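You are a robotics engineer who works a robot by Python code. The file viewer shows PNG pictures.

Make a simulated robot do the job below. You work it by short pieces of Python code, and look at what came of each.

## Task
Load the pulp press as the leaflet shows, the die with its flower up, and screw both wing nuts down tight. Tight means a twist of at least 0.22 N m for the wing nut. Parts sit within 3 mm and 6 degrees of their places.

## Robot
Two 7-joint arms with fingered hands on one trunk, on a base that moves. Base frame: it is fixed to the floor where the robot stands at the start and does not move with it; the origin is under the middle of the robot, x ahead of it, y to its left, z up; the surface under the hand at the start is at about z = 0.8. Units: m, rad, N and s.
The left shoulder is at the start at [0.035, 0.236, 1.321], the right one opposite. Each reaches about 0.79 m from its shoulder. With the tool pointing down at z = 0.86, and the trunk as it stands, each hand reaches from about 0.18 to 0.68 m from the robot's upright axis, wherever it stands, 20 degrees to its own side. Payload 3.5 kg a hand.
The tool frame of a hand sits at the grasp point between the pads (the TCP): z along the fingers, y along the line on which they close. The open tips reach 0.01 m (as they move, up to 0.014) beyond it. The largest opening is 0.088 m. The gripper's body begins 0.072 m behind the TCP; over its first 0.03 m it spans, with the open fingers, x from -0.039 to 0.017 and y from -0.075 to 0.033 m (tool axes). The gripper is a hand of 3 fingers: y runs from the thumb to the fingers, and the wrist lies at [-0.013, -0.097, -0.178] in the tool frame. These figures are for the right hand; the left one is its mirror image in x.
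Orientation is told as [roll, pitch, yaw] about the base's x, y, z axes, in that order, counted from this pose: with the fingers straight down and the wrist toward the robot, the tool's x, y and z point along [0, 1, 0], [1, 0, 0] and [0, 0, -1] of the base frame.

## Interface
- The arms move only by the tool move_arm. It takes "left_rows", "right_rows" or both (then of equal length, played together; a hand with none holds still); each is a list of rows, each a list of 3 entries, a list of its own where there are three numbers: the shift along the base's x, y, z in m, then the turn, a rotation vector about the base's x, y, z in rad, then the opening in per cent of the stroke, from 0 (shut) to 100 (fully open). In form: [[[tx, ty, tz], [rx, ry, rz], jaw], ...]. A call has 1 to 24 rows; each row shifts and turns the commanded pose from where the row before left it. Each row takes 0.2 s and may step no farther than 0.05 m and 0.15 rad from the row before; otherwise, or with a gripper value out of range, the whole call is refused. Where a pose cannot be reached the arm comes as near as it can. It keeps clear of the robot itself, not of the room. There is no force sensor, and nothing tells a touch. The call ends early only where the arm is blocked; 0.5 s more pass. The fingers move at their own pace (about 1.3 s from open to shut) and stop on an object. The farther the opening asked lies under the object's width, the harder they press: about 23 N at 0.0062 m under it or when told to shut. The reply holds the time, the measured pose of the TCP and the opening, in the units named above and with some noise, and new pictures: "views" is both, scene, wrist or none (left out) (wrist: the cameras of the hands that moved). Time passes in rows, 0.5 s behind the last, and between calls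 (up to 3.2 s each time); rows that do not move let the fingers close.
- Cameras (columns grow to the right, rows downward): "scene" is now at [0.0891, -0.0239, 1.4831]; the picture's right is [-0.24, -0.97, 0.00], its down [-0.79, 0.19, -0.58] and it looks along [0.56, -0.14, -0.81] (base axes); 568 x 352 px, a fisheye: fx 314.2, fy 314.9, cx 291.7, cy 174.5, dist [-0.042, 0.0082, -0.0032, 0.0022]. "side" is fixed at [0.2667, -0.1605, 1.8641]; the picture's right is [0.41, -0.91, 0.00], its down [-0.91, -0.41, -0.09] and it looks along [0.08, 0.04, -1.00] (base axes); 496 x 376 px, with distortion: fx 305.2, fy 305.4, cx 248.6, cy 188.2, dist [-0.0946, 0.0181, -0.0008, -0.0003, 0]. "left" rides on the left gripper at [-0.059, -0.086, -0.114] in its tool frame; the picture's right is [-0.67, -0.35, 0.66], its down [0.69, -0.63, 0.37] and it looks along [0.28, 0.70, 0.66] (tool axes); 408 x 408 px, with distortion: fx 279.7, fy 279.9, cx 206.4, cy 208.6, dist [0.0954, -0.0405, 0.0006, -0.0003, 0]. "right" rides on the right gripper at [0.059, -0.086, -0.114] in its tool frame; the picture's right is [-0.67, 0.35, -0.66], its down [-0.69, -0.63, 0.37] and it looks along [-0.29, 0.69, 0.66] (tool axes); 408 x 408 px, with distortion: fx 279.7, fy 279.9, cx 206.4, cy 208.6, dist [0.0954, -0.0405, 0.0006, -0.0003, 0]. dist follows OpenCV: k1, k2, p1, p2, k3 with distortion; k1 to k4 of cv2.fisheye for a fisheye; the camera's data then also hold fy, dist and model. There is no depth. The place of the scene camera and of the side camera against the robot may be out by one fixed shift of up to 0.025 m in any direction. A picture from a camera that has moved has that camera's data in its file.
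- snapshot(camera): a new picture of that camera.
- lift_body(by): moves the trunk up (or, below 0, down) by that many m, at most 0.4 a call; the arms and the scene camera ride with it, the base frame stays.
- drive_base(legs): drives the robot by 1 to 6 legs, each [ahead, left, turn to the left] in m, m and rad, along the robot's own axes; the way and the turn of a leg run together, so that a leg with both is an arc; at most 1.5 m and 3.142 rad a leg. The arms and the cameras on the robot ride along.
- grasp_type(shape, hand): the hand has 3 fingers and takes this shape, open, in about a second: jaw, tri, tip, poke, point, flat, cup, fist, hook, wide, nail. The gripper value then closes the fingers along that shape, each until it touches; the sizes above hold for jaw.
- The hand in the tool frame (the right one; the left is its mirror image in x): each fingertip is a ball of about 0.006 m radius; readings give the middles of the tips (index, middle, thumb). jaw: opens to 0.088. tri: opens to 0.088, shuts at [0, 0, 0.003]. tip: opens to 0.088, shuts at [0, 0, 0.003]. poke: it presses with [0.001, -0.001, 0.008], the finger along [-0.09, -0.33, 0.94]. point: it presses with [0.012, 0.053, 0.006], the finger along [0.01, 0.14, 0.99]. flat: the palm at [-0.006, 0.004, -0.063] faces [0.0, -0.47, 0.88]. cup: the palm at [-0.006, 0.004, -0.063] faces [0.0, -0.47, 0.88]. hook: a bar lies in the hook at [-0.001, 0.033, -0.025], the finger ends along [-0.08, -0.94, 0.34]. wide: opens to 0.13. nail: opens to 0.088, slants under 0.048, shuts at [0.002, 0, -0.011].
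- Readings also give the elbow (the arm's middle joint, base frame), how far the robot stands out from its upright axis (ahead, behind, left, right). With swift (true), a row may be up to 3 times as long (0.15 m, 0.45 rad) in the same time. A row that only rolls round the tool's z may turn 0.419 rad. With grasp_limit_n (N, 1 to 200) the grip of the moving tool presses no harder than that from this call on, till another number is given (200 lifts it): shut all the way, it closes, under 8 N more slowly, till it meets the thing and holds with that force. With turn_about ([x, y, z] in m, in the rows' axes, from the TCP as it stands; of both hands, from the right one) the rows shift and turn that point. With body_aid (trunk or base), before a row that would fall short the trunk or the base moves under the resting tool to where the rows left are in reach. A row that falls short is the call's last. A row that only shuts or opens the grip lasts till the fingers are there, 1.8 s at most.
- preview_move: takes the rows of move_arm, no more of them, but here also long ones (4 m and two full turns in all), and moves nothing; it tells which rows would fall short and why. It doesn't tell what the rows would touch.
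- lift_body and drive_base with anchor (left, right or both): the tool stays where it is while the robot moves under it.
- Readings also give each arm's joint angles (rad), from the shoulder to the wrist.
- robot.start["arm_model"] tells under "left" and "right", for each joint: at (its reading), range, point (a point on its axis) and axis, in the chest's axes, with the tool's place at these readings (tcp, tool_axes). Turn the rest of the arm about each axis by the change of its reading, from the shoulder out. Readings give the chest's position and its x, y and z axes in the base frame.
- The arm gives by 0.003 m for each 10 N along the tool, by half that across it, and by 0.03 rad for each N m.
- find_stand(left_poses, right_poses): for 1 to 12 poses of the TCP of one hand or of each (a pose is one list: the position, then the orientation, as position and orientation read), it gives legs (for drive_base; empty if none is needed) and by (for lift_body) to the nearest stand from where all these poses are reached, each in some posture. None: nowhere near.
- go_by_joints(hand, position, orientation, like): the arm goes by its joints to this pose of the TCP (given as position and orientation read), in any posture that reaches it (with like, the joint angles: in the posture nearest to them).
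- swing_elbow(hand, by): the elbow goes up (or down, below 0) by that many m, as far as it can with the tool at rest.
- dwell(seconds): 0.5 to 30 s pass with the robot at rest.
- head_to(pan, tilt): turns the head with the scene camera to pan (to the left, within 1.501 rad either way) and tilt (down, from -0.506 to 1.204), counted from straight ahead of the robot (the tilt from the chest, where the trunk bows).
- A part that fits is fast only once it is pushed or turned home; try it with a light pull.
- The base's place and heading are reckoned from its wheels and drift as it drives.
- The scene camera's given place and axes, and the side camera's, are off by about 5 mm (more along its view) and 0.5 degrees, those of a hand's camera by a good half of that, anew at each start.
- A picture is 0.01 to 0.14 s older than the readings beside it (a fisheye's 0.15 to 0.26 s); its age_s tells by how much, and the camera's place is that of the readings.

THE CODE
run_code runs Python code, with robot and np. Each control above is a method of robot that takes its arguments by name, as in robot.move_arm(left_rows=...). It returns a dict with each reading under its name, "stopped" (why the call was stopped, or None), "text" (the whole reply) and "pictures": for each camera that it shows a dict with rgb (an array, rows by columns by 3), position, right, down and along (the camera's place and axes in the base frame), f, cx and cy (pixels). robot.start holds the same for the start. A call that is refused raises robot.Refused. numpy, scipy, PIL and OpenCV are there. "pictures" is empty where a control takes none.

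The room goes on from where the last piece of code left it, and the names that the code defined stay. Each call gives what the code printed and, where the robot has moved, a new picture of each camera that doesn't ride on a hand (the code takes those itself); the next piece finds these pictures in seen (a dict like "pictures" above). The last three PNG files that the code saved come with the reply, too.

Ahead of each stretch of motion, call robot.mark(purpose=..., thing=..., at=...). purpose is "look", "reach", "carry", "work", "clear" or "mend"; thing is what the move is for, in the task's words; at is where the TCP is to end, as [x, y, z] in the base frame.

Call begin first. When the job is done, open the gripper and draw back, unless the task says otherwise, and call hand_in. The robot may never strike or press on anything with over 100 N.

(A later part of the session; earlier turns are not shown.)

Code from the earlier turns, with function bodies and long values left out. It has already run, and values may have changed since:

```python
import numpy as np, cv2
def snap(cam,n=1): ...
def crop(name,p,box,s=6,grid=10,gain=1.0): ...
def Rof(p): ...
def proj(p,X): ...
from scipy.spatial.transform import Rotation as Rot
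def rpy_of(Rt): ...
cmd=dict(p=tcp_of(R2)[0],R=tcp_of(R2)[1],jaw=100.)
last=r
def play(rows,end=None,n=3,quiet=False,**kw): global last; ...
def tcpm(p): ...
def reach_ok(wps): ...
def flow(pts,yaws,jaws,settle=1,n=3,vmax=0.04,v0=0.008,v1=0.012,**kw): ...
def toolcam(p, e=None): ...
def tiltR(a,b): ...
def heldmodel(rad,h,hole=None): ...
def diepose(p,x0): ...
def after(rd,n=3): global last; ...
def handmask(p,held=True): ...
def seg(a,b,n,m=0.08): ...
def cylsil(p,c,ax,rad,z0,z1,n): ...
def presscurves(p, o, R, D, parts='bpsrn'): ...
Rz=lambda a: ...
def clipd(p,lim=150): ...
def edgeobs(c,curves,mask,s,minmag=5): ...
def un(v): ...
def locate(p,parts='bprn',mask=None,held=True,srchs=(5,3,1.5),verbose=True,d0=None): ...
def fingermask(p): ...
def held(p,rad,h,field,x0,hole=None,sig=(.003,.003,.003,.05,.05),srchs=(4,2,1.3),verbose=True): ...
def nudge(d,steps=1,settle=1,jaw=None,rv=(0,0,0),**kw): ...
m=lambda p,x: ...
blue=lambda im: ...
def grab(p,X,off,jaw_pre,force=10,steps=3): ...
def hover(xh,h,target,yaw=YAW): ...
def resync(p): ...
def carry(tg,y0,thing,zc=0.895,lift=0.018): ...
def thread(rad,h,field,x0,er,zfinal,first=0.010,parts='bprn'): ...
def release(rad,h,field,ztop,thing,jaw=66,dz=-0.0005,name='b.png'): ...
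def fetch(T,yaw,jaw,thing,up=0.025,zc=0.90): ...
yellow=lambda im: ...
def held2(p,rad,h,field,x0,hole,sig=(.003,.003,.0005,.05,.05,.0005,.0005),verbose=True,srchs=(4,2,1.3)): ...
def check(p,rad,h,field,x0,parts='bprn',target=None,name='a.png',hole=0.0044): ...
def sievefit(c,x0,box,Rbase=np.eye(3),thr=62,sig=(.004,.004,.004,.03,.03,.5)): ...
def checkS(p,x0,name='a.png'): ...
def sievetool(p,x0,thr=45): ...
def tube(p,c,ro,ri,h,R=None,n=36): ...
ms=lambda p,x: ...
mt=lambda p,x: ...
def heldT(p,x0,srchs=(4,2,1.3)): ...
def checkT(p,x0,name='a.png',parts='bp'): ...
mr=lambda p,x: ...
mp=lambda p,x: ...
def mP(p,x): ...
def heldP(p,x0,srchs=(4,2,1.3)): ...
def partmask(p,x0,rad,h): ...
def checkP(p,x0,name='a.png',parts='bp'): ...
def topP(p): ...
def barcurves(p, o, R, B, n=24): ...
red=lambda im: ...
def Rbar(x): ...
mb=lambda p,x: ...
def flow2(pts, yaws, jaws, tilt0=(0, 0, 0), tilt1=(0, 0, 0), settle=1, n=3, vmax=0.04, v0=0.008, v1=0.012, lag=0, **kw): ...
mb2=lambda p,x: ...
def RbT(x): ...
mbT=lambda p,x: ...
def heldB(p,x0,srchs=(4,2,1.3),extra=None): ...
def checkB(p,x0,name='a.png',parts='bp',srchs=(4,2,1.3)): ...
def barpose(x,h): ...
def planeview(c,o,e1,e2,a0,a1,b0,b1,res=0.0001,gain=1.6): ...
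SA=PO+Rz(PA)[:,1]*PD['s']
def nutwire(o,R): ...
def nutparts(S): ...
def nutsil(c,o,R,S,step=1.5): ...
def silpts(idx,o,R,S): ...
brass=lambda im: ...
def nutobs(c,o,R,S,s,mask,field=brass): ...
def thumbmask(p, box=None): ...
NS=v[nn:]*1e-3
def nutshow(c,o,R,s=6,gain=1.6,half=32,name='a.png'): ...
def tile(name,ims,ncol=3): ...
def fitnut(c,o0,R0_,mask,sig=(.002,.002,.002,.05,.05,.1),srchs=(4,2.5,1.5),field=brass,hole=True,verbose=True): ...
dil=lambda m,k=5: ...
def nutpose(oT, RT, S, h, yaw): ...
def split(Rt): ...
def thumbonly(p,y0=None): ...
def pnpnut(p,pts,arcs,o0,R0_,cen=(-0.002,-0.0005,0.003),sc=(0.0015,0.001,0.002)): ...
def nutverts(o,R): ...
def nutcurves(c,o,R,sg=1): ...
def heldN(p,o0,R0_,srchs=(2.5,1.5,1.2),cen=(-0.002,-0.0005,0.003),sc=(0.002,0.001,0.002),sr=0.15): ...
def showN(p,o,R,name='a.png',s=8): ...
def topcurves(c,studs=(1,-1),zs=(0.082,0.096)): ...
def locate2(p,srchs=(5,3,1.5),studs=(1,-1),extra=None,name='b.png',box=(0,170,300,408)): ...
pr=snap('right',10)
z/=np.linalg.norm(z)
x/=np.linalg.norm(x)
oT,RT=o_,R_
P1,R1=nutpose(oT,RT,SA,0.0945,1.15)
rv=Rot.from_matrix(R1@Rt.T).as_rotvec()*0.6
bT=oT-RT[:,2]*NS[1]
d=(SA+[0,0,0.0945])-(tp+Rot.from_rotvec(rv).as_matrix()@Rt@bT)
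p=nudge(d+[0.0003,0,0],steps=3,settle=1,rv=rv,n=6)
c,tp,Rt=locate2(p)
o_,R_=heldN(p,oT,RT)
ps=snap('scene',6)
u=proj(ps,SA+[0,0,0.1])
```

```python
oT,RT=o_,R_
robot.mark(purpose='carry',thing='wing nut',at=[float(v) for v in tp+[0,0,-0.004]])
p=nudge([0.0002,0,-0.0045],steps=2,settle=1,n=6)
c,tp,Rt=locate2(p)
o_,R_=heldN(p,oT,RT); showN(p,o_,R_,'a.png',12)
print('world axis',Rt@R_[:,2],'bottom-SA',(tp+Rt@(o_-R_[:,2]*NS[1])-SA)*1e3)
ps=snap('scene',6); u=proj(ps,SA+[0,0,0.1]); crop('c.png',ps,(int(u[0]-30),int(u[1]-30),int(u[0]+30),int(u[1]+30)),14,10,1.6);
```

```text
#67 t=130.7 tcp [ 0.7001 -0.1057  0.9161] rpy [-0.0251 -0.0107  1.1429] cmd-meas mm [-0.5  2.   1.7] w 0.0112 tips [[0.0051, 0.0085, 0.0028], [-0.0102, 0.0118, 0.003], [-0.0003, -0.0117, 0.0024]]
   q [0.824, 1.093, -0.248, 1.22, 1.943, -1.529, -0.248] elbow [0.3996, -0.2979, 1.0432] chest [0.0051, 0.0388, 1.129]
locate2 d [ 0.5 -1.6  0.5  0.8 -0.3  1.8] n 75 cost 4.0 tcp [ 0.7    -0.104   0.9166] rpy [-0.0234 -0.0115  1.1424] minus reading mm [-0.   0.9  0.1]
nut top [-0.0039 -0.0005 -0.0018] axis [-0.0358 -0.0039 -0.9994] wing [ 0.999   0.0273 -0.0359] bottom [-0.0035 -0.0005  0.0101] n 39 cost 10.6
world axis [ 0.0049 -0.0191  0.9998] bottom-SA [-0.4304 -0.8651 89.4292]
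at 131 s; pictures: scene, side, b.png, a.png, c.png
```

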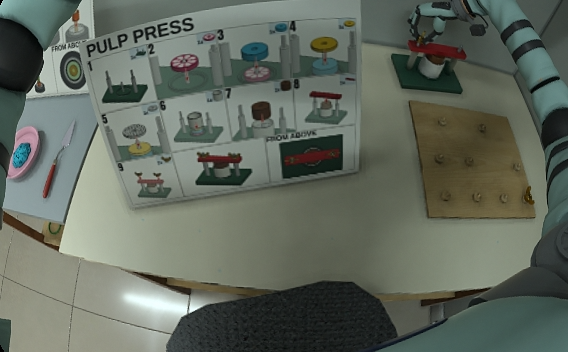

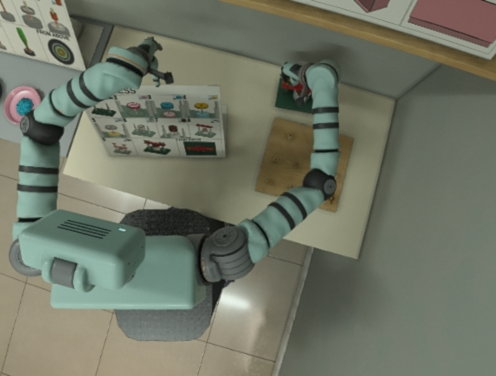

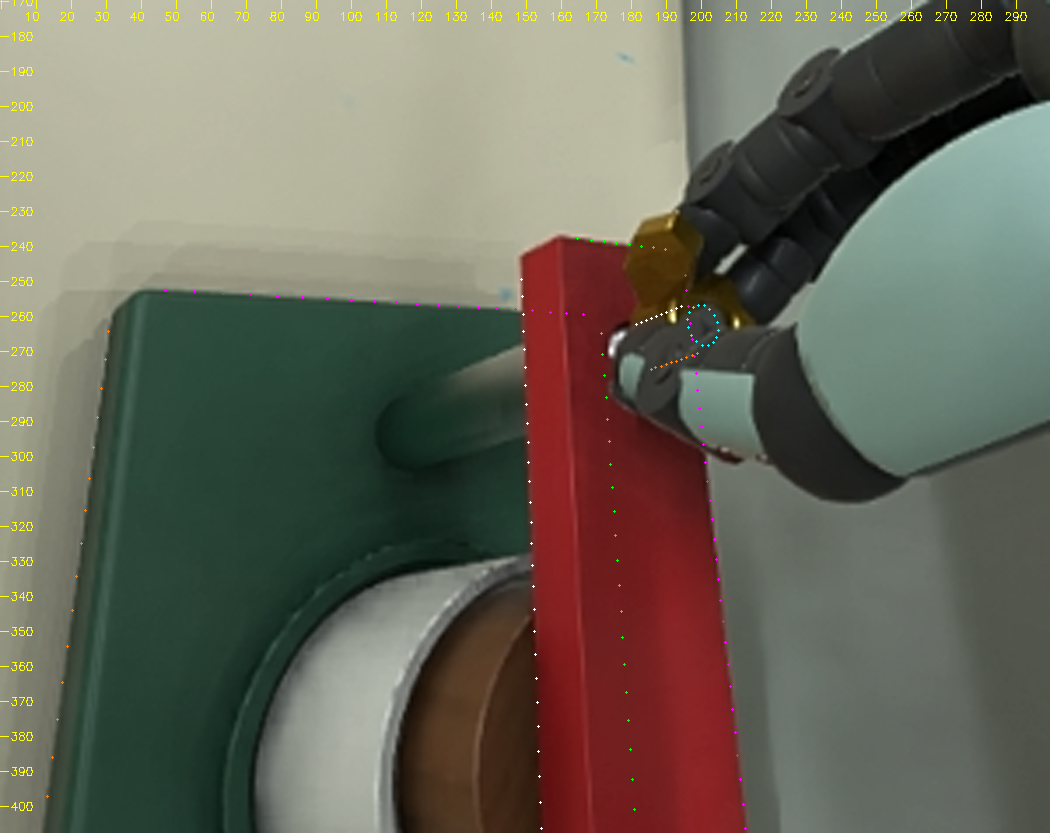

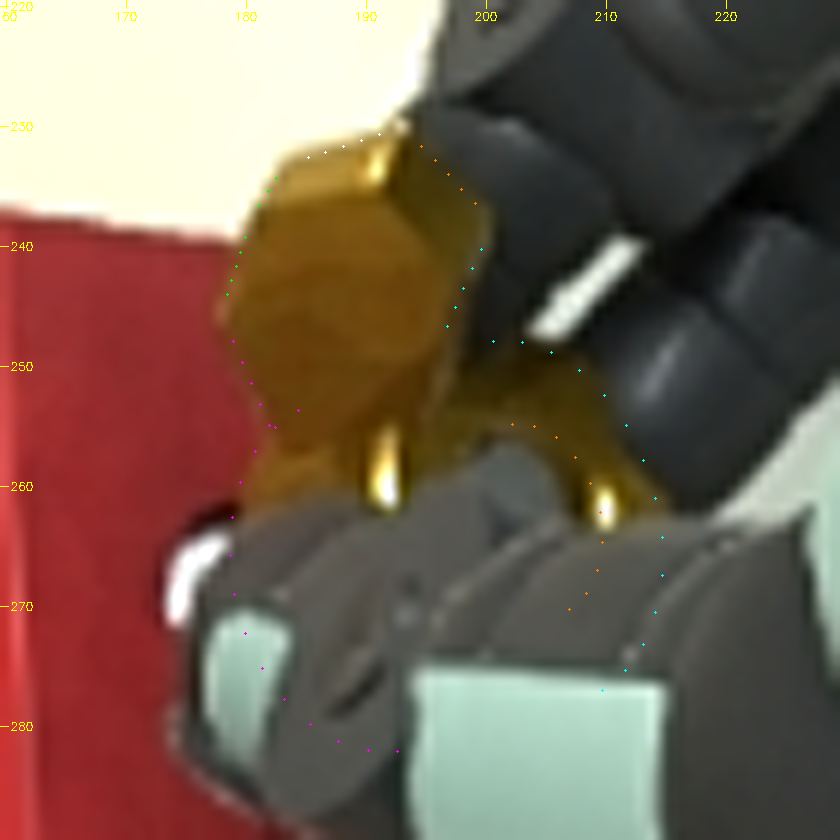

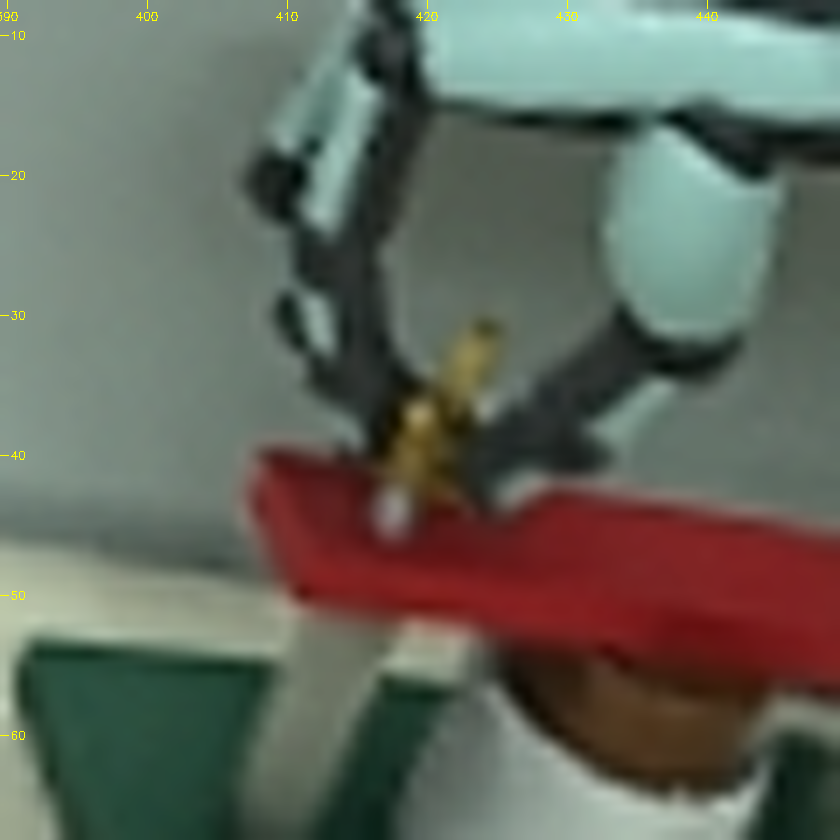

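```python
oT,RT=o_,R_
robot.mark(purpose='carry',thing='wing nut',at=[float(v) for v in tp+[0,0,-0.005]])
p=nudge([0.0004,0.0005,-0.005],steps=2,settle=1,n=6)
c,tp,Rt=locate2(p,studs=(-1,))
o_,R_=heldN(p,oT,RT); showN(p,o_,R_,'a.png',12)
print('world axis',Rt@R_[:,2],'bottom-SA',(tp+Rt@(o_-R_[:,2]*NS[1])-SA)*1e3)
ps=snap('scene',6); u=proj(ps,SA+[0,0,0.1]); crop('c.png',ps,(int(u[0]-30),int(u[1]-30),int(u[0]+30),int(u[1]+30)),14,10,1.6);
```

```text
#68 t=131.7 tcp [ 0.6999 -0.1032  0.9118] rpy [-0.0252 -0.009   1.1441] cmd-meas mm [0.1 0.  0.9] w 0.0103 tips [[0.0052, 0.007, 0.0029], [-0.009, 0.0117, 0.0029], [0.0004, -0.0108, 0.002]]
   q [0.82, 1.084, -0.25, 1.213, 1.934, -1.52, -0.257] elbow [0.4013, -0.3021, 1.0403] chest [0.0056, 0.041, 1.128]
locate2 d [-0.4 -0.1  0.4  0.6 -0.1  1.7] n 71 cost 3.0 tcp [ 0.6998 -0.1028  0.9113] rpy [-0.0237 -0.0098  1.1434] minus reading mm [ 0.4  0.7 -0.7]
nut top [-0.0045 -0.0007 -0.0014] axis [-0.0204  0.0232 -0.9995] wing [ 0.9987  0.0472 -0.0193] bottom [-0.0043 -0.0009  0.0106] n 36 cost 8.7
world axis [0.0026 0.0136 0.9999] bottom-SA [-0.1425 -0.4102 83.7147]
at 132 s; pictures: scene, side, b.png, a.png, c.png
```

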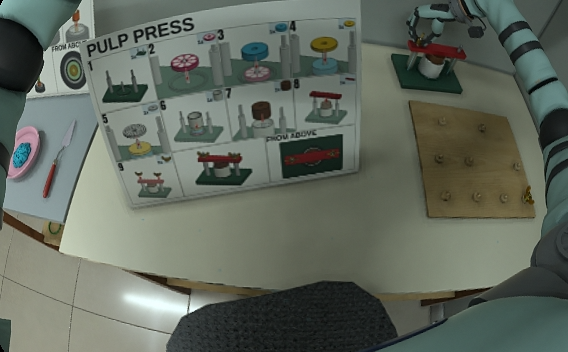

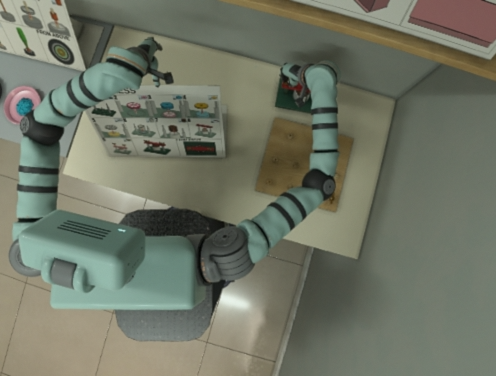

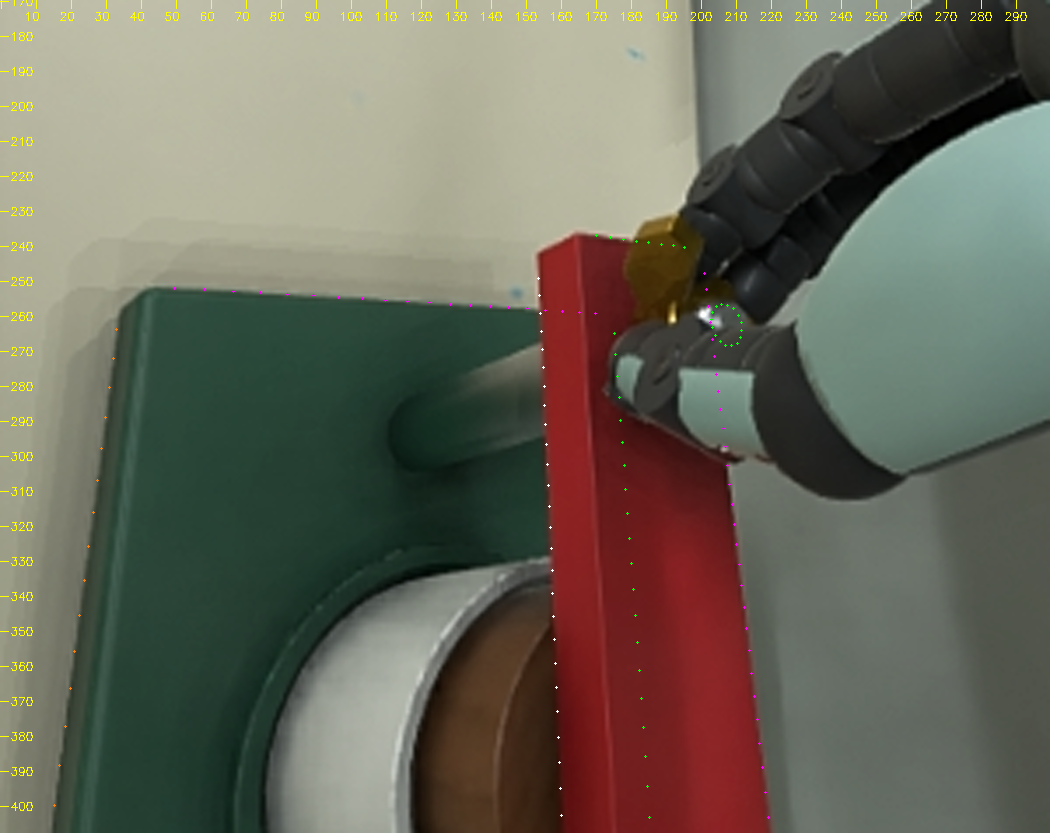

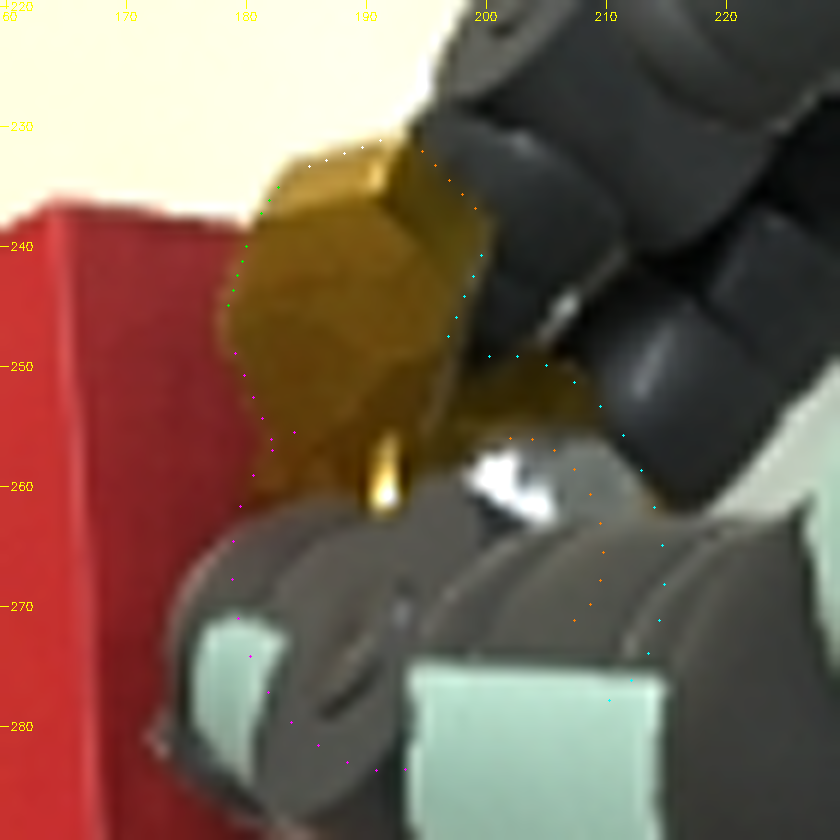

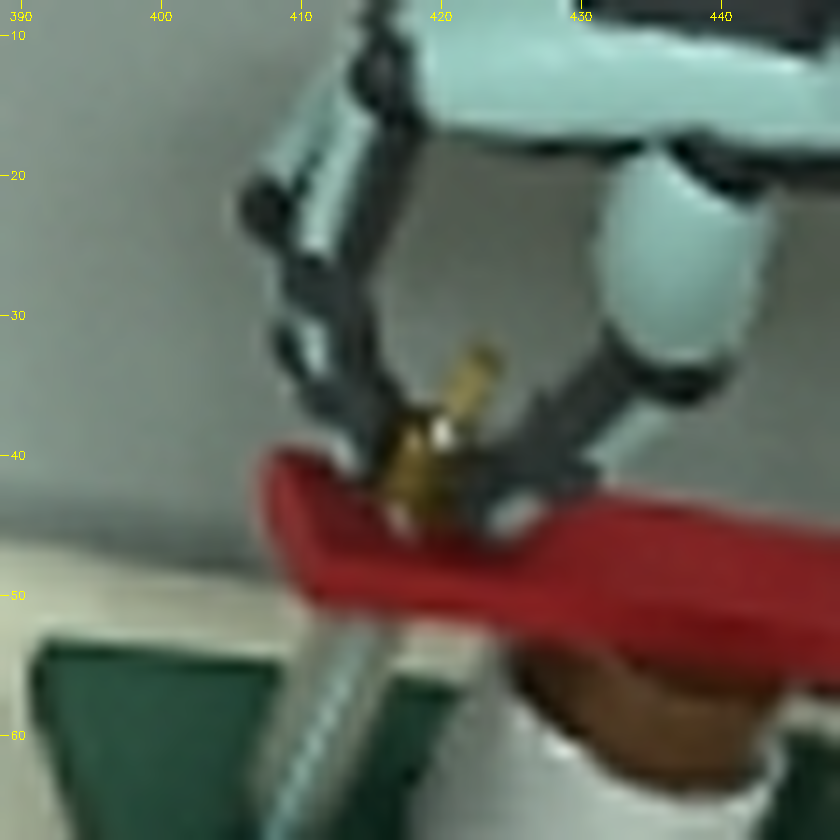

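```python
ps=snap('scene',12); crop('c.png',ps,(385,10,475,100),11,10,1.6)
pr=snap('right',8); crop('a.png',pr,(80,210,240,340),6,10,1.6)
print(last['text'])
```

```text
clock: 131.7
left_position: [0.5153, 0.2128, 1.1152]
left_orientation: [0.002, 0.003, 0.43]
left_grip_width: 0.0876
left_shape: jaw
left_fingertips: [[-0.0057, 0.049, 0.0021], [0.0091, 0.051, 0.003], [-0.0002, -0.0504, 0.0011]]
left_joint angles: [1.799, 0.374, -0.86, 1.374, 1.73, -2.265, 1.984]
left_elbow: [0.244, 0.3797, 1.1798]
right_position: [0.6989, -0.1037, 0.9123]
right_orientation: [-0.024, -0.01, 1.145]
right_grip_width: 0.0103
right_shape: jaw
right_fingertips: [[0.0052, 0.007, 0.0029], [-0.009, 0.0117, 0.0029], [0.0004, -0.0108, 0.002]]
right_joint angles: [0.82, 1.084, -0.25, 1.213, 1.934, -1.52, -0.257]
right_elbow: [0.4013, -0.3021, 1.0403]
right joints allow a turn about the tool's z of: [2.269, -0.698]
trunk travel left (down, up): [-0.208, 0.246]
robot x, y, heading: [-0.015, 0.0316, 0.431]
stands out: [0.638, 0.263, 0.298, 0.558]
chest position: [0.0056, 0.041, 1.128]
chest axes: [[0.8969, 0.4103, -0.1651], [-0.4158, 0.9095, 0.0013], [0.1507, 0.0675, 0.9863]]
head pan, tilt: [-0.239, 0.934]
at 132 s; pictures: c.png, a.png
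```

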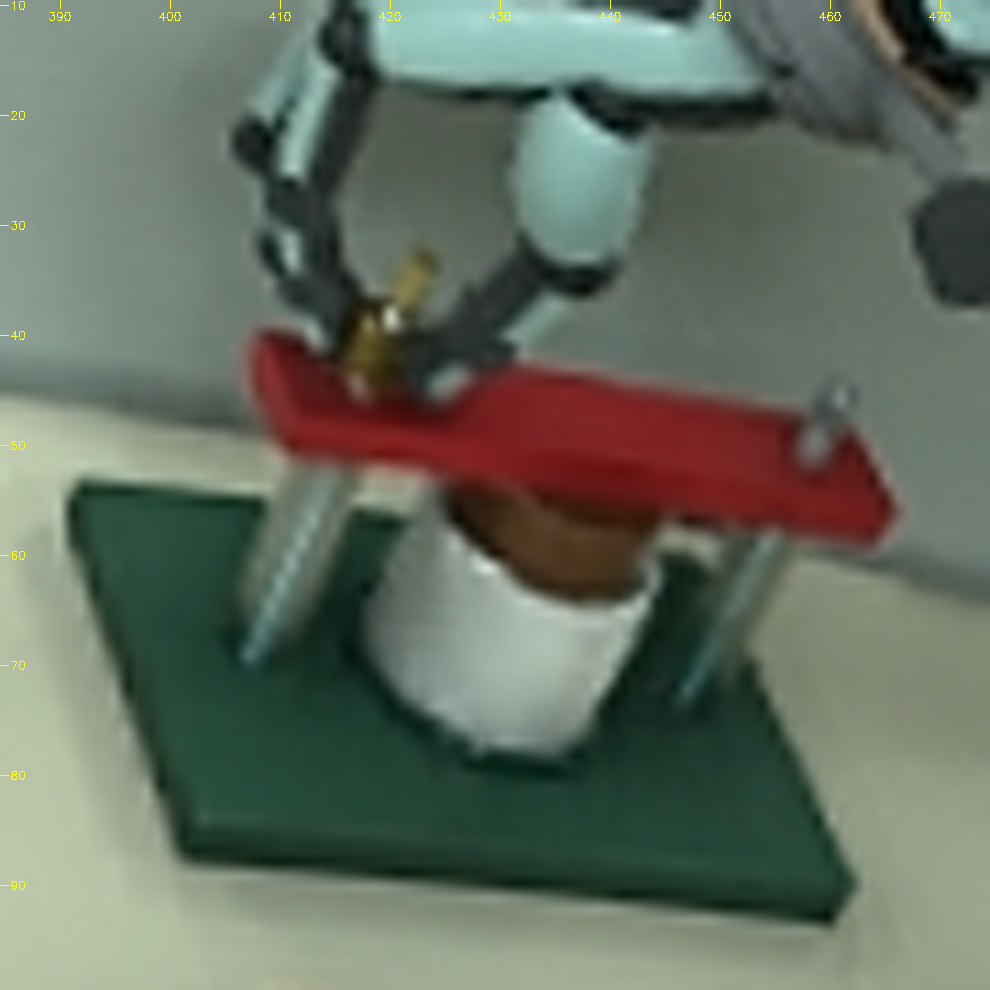

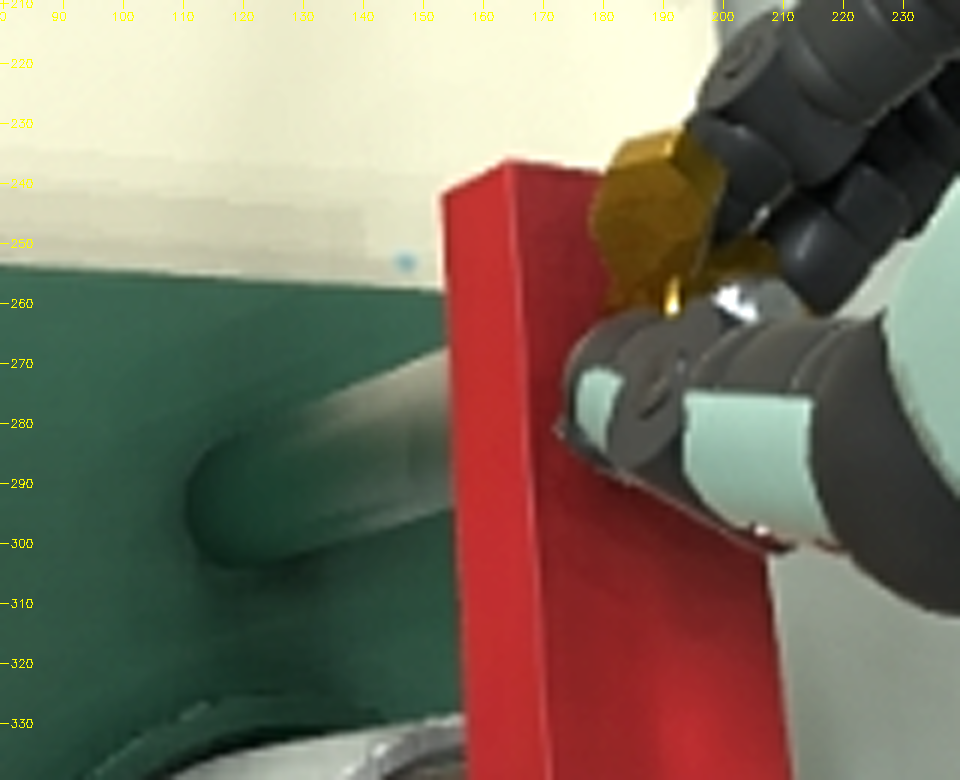

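```python
oT,RT=o_,R_
robot.mark(purpose='work',thing='wing nut',at=[float(v) for v in tp+[0,0,-0.003]])
p=nudge([0.0002,0.0003,-0.003],steps=2,settle=1,n=8)
c,tp,Rt=locate2(p,studs=(-1,))
o_,R_=heldN(p,oT,RT); showN(p,o_,R_,'a.png',12)
print('world axis',Rt@R_[:,2],'bottom-SA',(tp+Rt@(o_-R_[:,2]*NS[1])-SA)*1e3)
ps=snap('scene',6); u=proj(ps,SA+[0,0,0.1]); crop('c.png',ps,(int(u[0]-30),int(u[1]-30),int(u[0]+30),int(u[1]+30)),14,10,1.6);
```

```text
#69 t=132.4 tcp [ 0.7004 -0.1033  0.9115] rpy [-0.0256 -0.0122  1.1453] cmd-meas mm [-0.2  0.4 -1.7] w 0.0107 tips [[0.0055, 0.0065, 0.0012], [-0.0088, 0.0115, 0.0034], [0.0004, -0.0108, 0.002]]
   q [0.817, 1.084, -0.25, 1.216, 1.93, -1.517, -0.257] elbow [0.3989, -0.302, 1.0385] chest [0.0057, 0.0409, 1.128]
locate2 d [-1.  -0.3  0.2 -0.2 -0.8  2.1] n 70 cost 3.0 tcp [ 0.6996 -0.103   0.9107] rpy [-0.0238 -0.0122  1.1441] minus reading mm [-0.2  0.9 -0.9]
nut top [-0.005  -0.0002 -0.0024] axis [ 0.0195  0.0775 -0.9968] wing [0.9997 0.0108 0.0204] bottom [-0.0052 -0.0011  0.0095] n 37 cost 5.8
world axis [-0.0122  0.0774  0.9969] bottom-SA [ 0.437  -1.1825 84.0874]
at 132 s; pictures: scene, side, b.png, a.png, c.png
```

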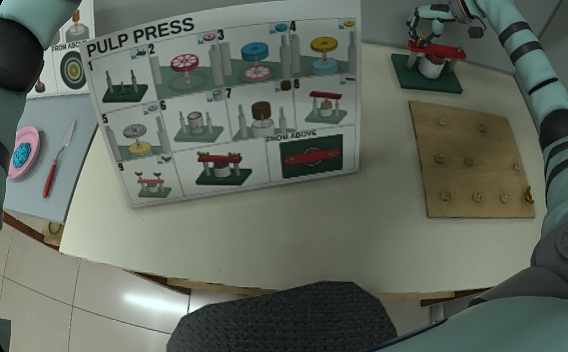

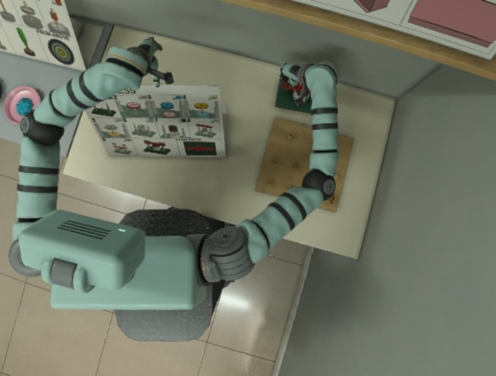

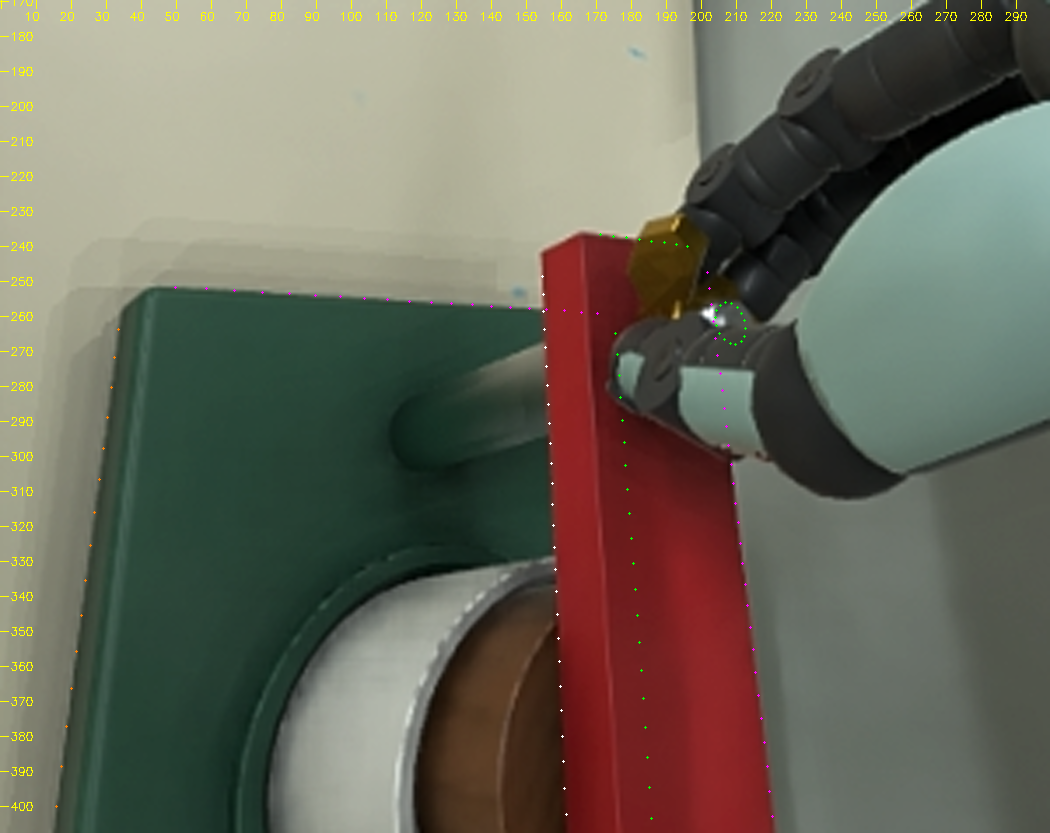

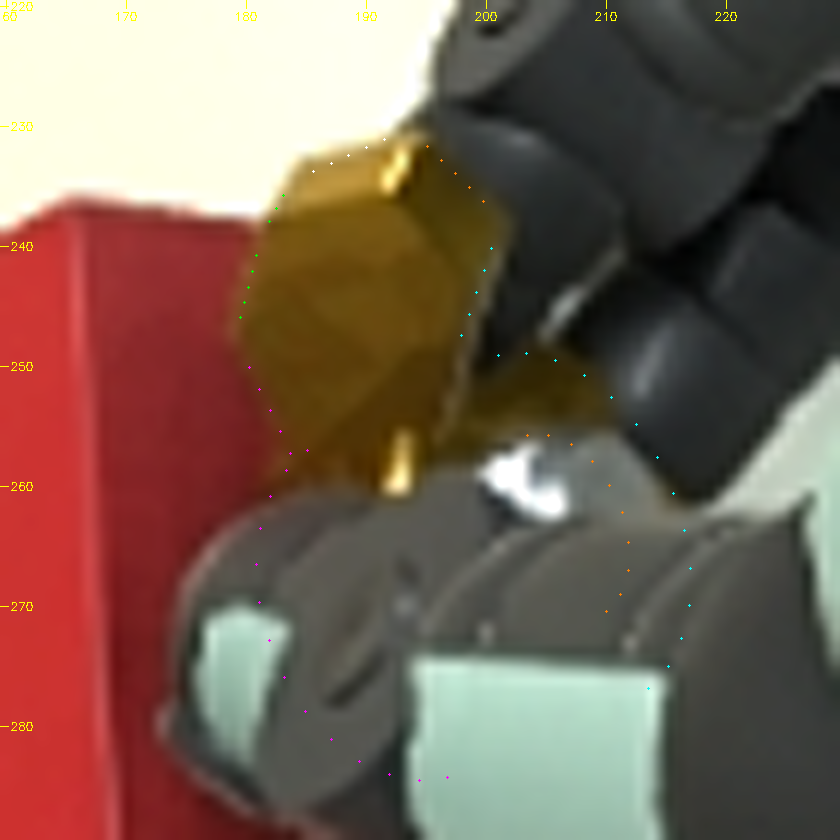

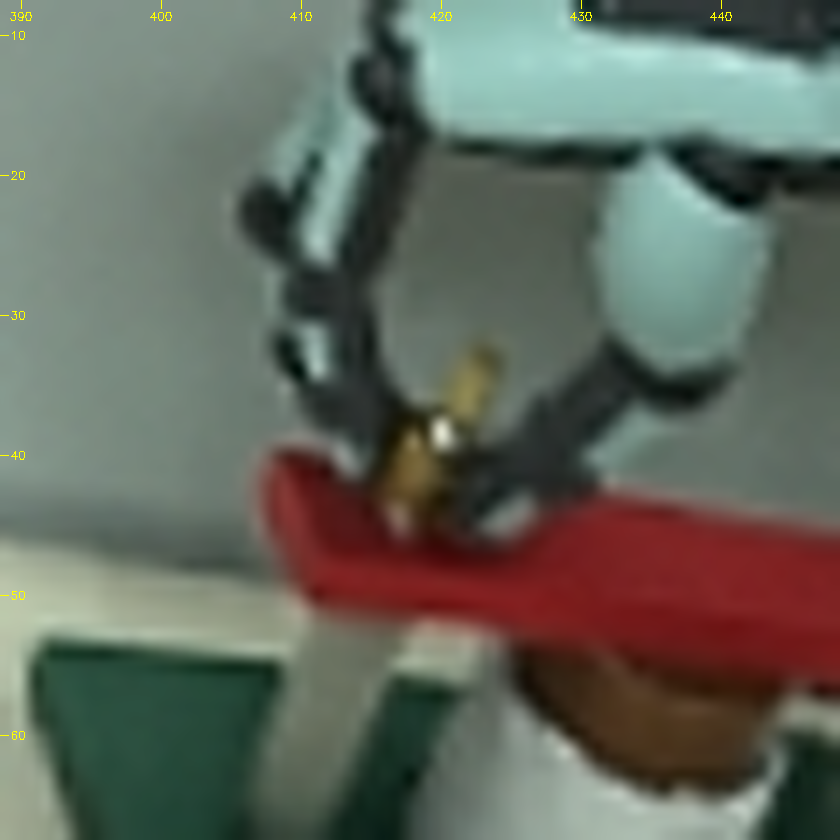

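```python
def turnrows(ang,piv,dz=0.0,step=0.147,jaw=None,dxy=(0,0)):
    # turn the commanded pose about the vertical through piv (given in the tool frame)
    n=int(np.ceil(abs(ang)/step)); rows=[]; R=cmd['R'].copy(); j=cmd['jaw'] if jaw is None else jaw
    for i in range(n):
        R2=Rz(ang/n)@R; d=R@piv-R2@piv+[dxy[0]/n,dxy[1]/n,dz/n]; rows.append([[float(v) for v in d],[0,0,float(ang/n)],j]); R=R2
    return rows
pivT=Rt.T@(SA+[0,0,0.091]-tp); print('pivot in tool',pivT)
rows=turnrows(-2.2,pivT,-0.0005)
print(robot.preview_move(right_rows=rows)['text'])
print(robot.start['arm_model']['right'])
```

```text
pivot in tool [-0.0045 -0.0002  0.0026]
every row is in reach
right fingertips at the last pose, as now bent (base frame): [[0.717, -0.108, 0.906], [0.706, -0.118, 0.905], [0.704, -0.094, 0.906]]
{'at': [0.25255, 1.2816, -0.04957, 2.13524, 1.52193, -1.61024, 1.12277], 'range': [[-1.15192, 2.96706], [-0.40143, 2.56563], [-2.56563, 2.56563], [0.03491, 2.51327], [-2.86234, 2.86234], [-2.86234, 2.86234], [-3.00197, 3.00197]], 'point': [[0.0371, -0.1708, 0.0015], [0.0421, -0.238, 0.0022], [0.0547, -0.3242, -0.0219], [0.1123, -0.5226, -0.0725], [0.1994, -0.491, -0.0479], [0.3454, -0.3773, 0.0117], [0.3793, -0.3774, -0.0316]], 'axis': [[-0.0007, -0.9548, 0.2971], [-0.9678, -0.0742, -0.2407], [0.1394, -0.9537, -0.2665], [-0.1616, -0.2874, 0.9441], [0.7509, 0.585, 0.3066], [0.9226, -0.3755, 0.0884], [0.6167, -0.002, -0.7872]], 'slides': [False, False, False, False, False, False, False], 'tcp': [0.4456, -0.3651, -0.1643], 'tool_axes': [[0.0006, 1.0, -0.0021], [0.9998, -0.0005, 0.0188], [0.0188, -0.0021, -0.9998]]}
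at 132 s; pictures: scene, side
```

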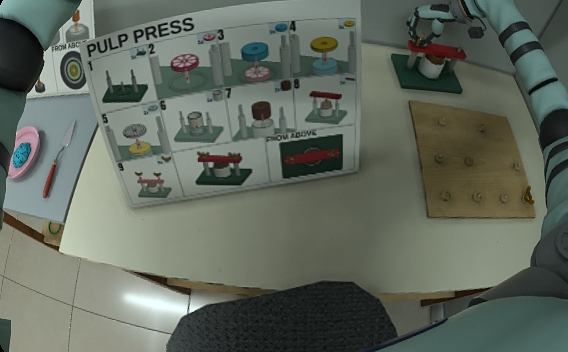

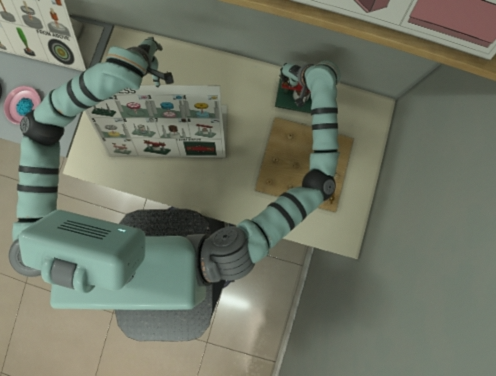

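```python
robot.mark(purpose='work',thing='wing nut',at=[0.7085,-0.1030,0.910])
rows=turnrows(-1.1,pivT,0.0)
p=play(rows,n=6)
c,tp,Rt=locate2(p,studs=(-1,),box=(0,100,408,408))
print('pivot now - SA',(tp+Rt@pivT-SA)*1e3)
o_,R_=heldN(p,oT,RT); showN(p,o_,R_,'a.png',12)
print('world axis',Rt@R_[:,2],'bottom-SA',(tp+Rt@(o_-R_[:,2]*NS[1])-SA)*1e3)
ps=snap('scene',6); crop('c.png',ps,(385,10,475,100),10,10,1.6);
```

```text
#70 t=134.4 tcp [ 0.7037 -0.1007  0.9098] rpy [-0.0217 -0.0098  0.0476] cmd-meas mm [ 0.6  0.4 -0. ] w 0.0107 tips [[0.0053, 0.0059, 0.0019], [-0.0085, 0.0122, 0.0026], [0.0004, -0.0108, 0.002]]
   q [0.799, 1.122, -0.419, 1.571, 1.23, -1.58, 1.271] elbow [0.398, -0.3084, 1.0389] chest [0.0047, 0.0417, 1.1305]
locate2 d [ 0.  -0.3 -0.   1.7 -0.3  1.2] n 131 cost 7.3 tcp [ 0.704  -0.1003  0.91  ] rpy [-0.0201 -0.011   0.0481] minus reading mm [ 0.7 -0.1  0.1]
pivot now - SA [ 0.4313  0.1173 90.2913]
nut top [-0.0045 -0.0001 -0.0025] axis [-0.0349  0.103  -0.9941] wing [ 0.9899 -0.1331 -0.0485] bottom [-0.0041 -0.0013  0.0093] n 39 cost 12.9
world axis [ 0.0927 -0.0104  0.9956] bottom-SA [-0.6714  0.3602 83.5428]
at 134 s; pictures: scene, side, b.png, a.png, c.png
```

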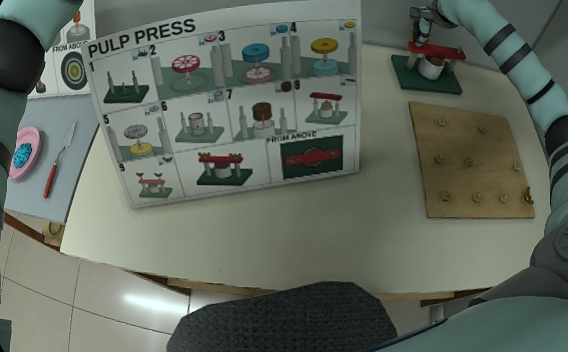

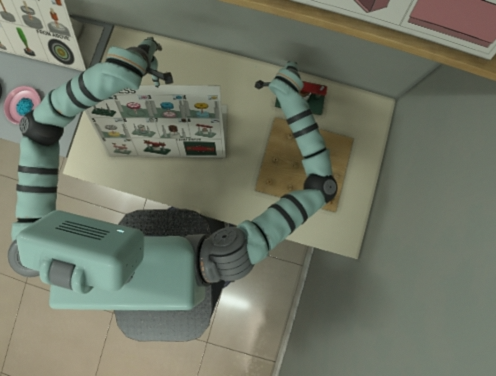

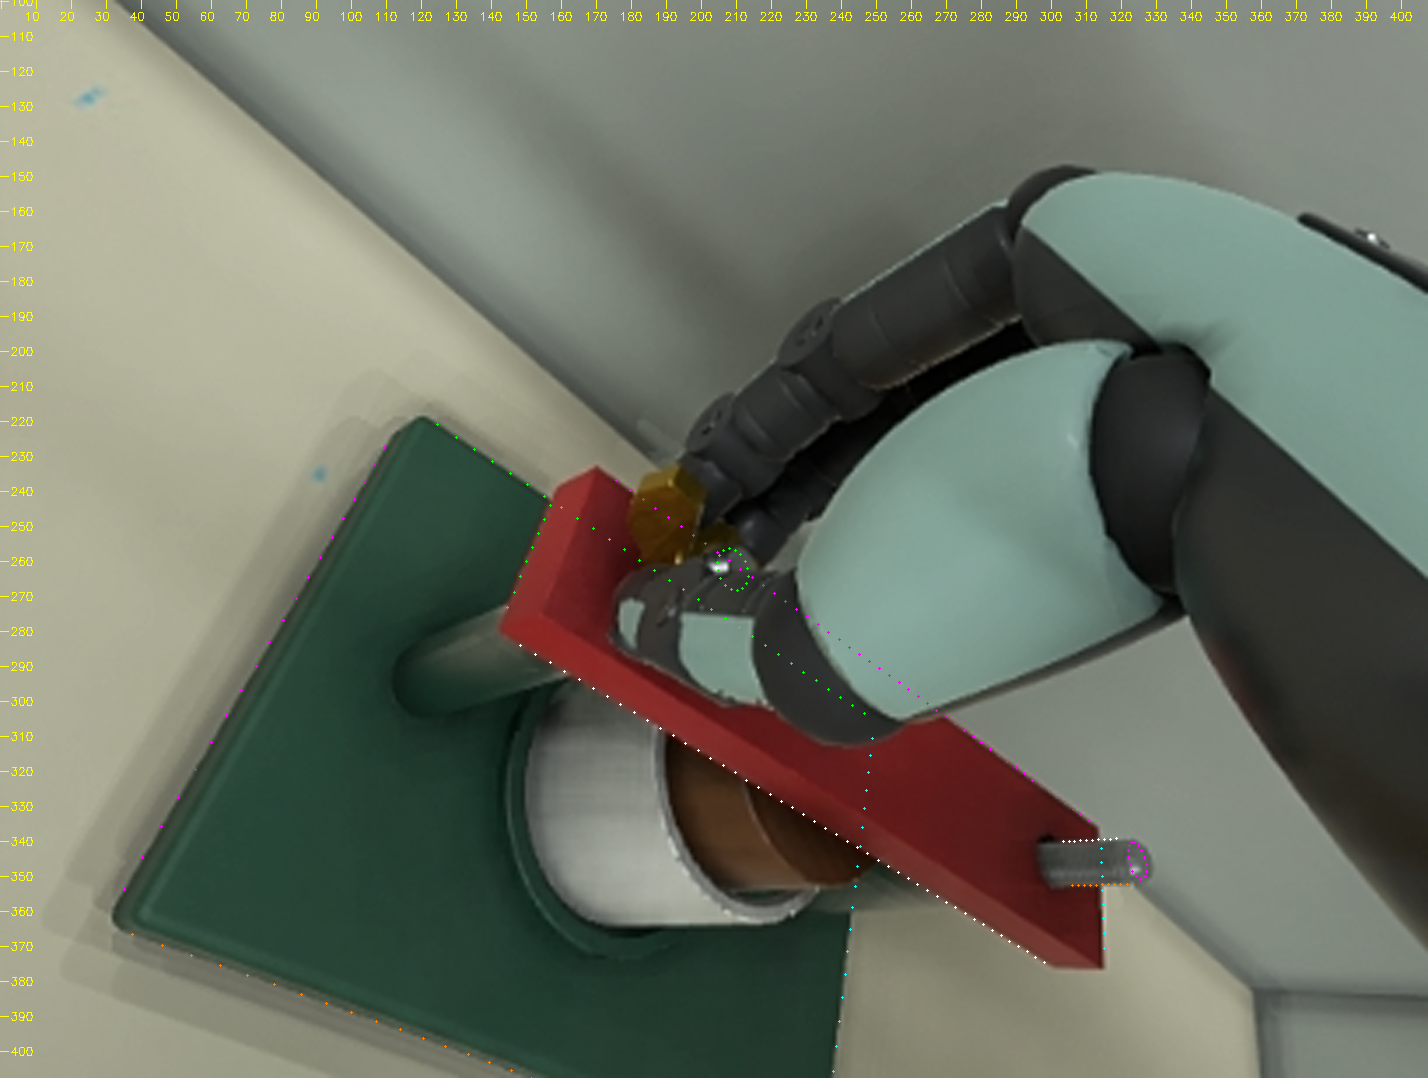

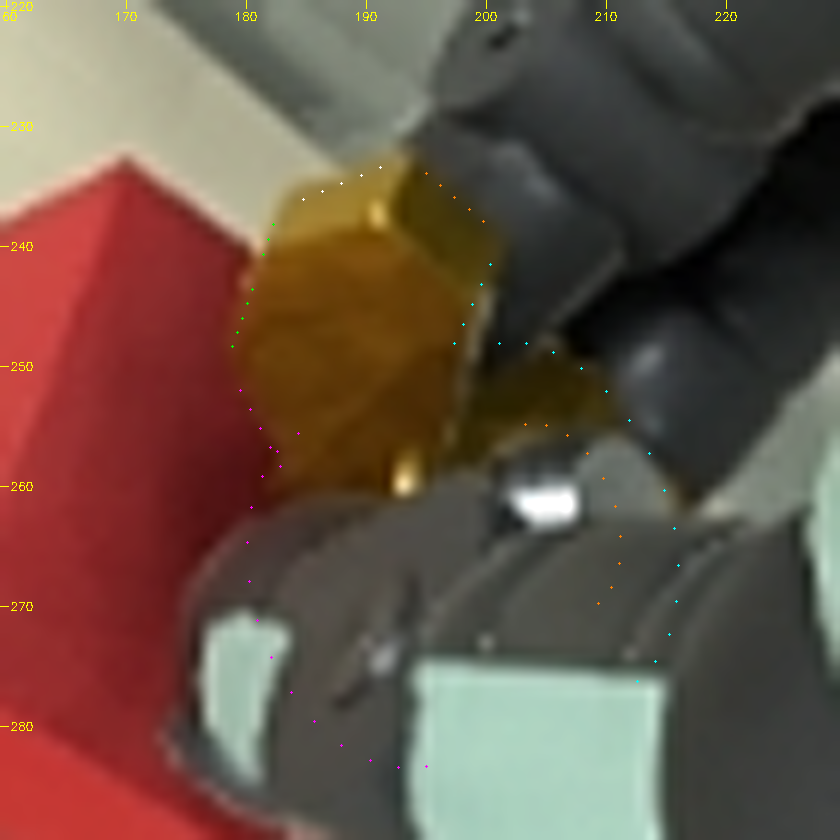

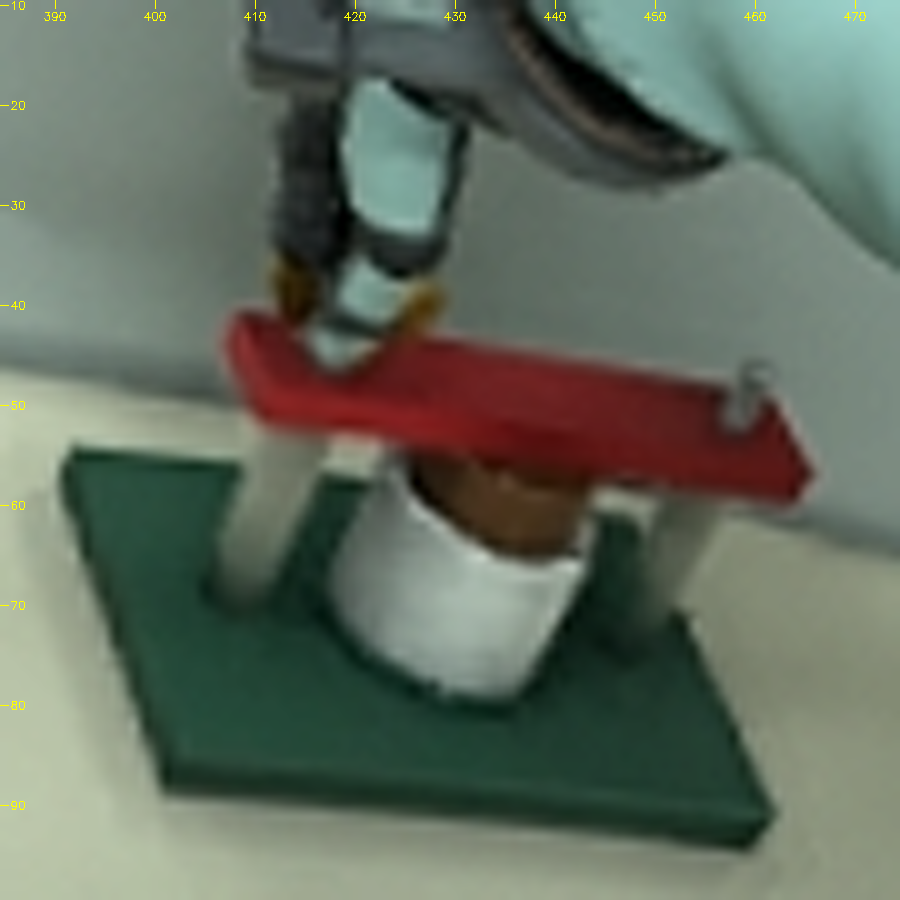

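```python
robot.mark(purpose='work',thing='wing nut',at=[0.7075,-0.1030,0.909])
rows=turnrows(-1.1,pivT,-0.0006)
p=play(rows,n=6)
c,tp,Rt=locate2(p,studs=(-1,),box=(0,100,408,408))
print('pivot now - SA',(tp+Rt@pivT-SA)*1e3)
o_,R_=heldN(p,oT,RT); showN(p,o_,R_,'a.png',12)
print('world axis',Rt@R_[:,2],'bottom-SA',(tp+Rt@(o_-R_[:,2]*NS[1])-SA)*1e3)
ps=snap('scene',6); crop('c.png',ps,(385,10,475,100),10,10,1.6); print(last["right joints allow a turn about the tool's z of"])
```

```text
#71 t=136.4 tcp [ 0.7099 -0.1038  0.9099] rpy [-0.0217 -0.0086 -1.0536] cmd-meas mm [-1.6  1.  -0.7] w 0.0107 tips [[0.0053, 0.0059, 0.0019], [-0.0095, 0.0114, 0.003], [0.0004, -0.0108, 0.002]]
   q [1.066, 0.819, -0.476, 1.216, 1.379, -2.548, 2.63] elbow [0.435, -0.2049, 1.0352] chest [0.005, 0.0414, 1.1303]
locate2 d [ 0.3  0.9 -0.7 -3.5 -2.5 -1.6] n 74 cost 4.8 tcp [ 0.7086 -0.1028  0.9099] rpy [-0.0225 -0.0041 -1.054 ] minus reading mm [-0.8  0.3  0.2]
pivot now - SA [ 0.8929  0.0359 90.1932]
nut top [-0.0053 -0.0005 -0.0033] axis [-0.0147  0.0539 -0.9984] wing [ 0.9986 -0.0508 -0.0175] bottom [-0.0051 -0.0011  0.0086] n 40 cost 16.8
world axis [ 0.0313 -0.0395  0.9987] bottom-SA [-0.1674  0.48   84.1773]
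[0.698, -2.793]
at 136 s; pictures: scene, side, b.png, a.png, c.png
```

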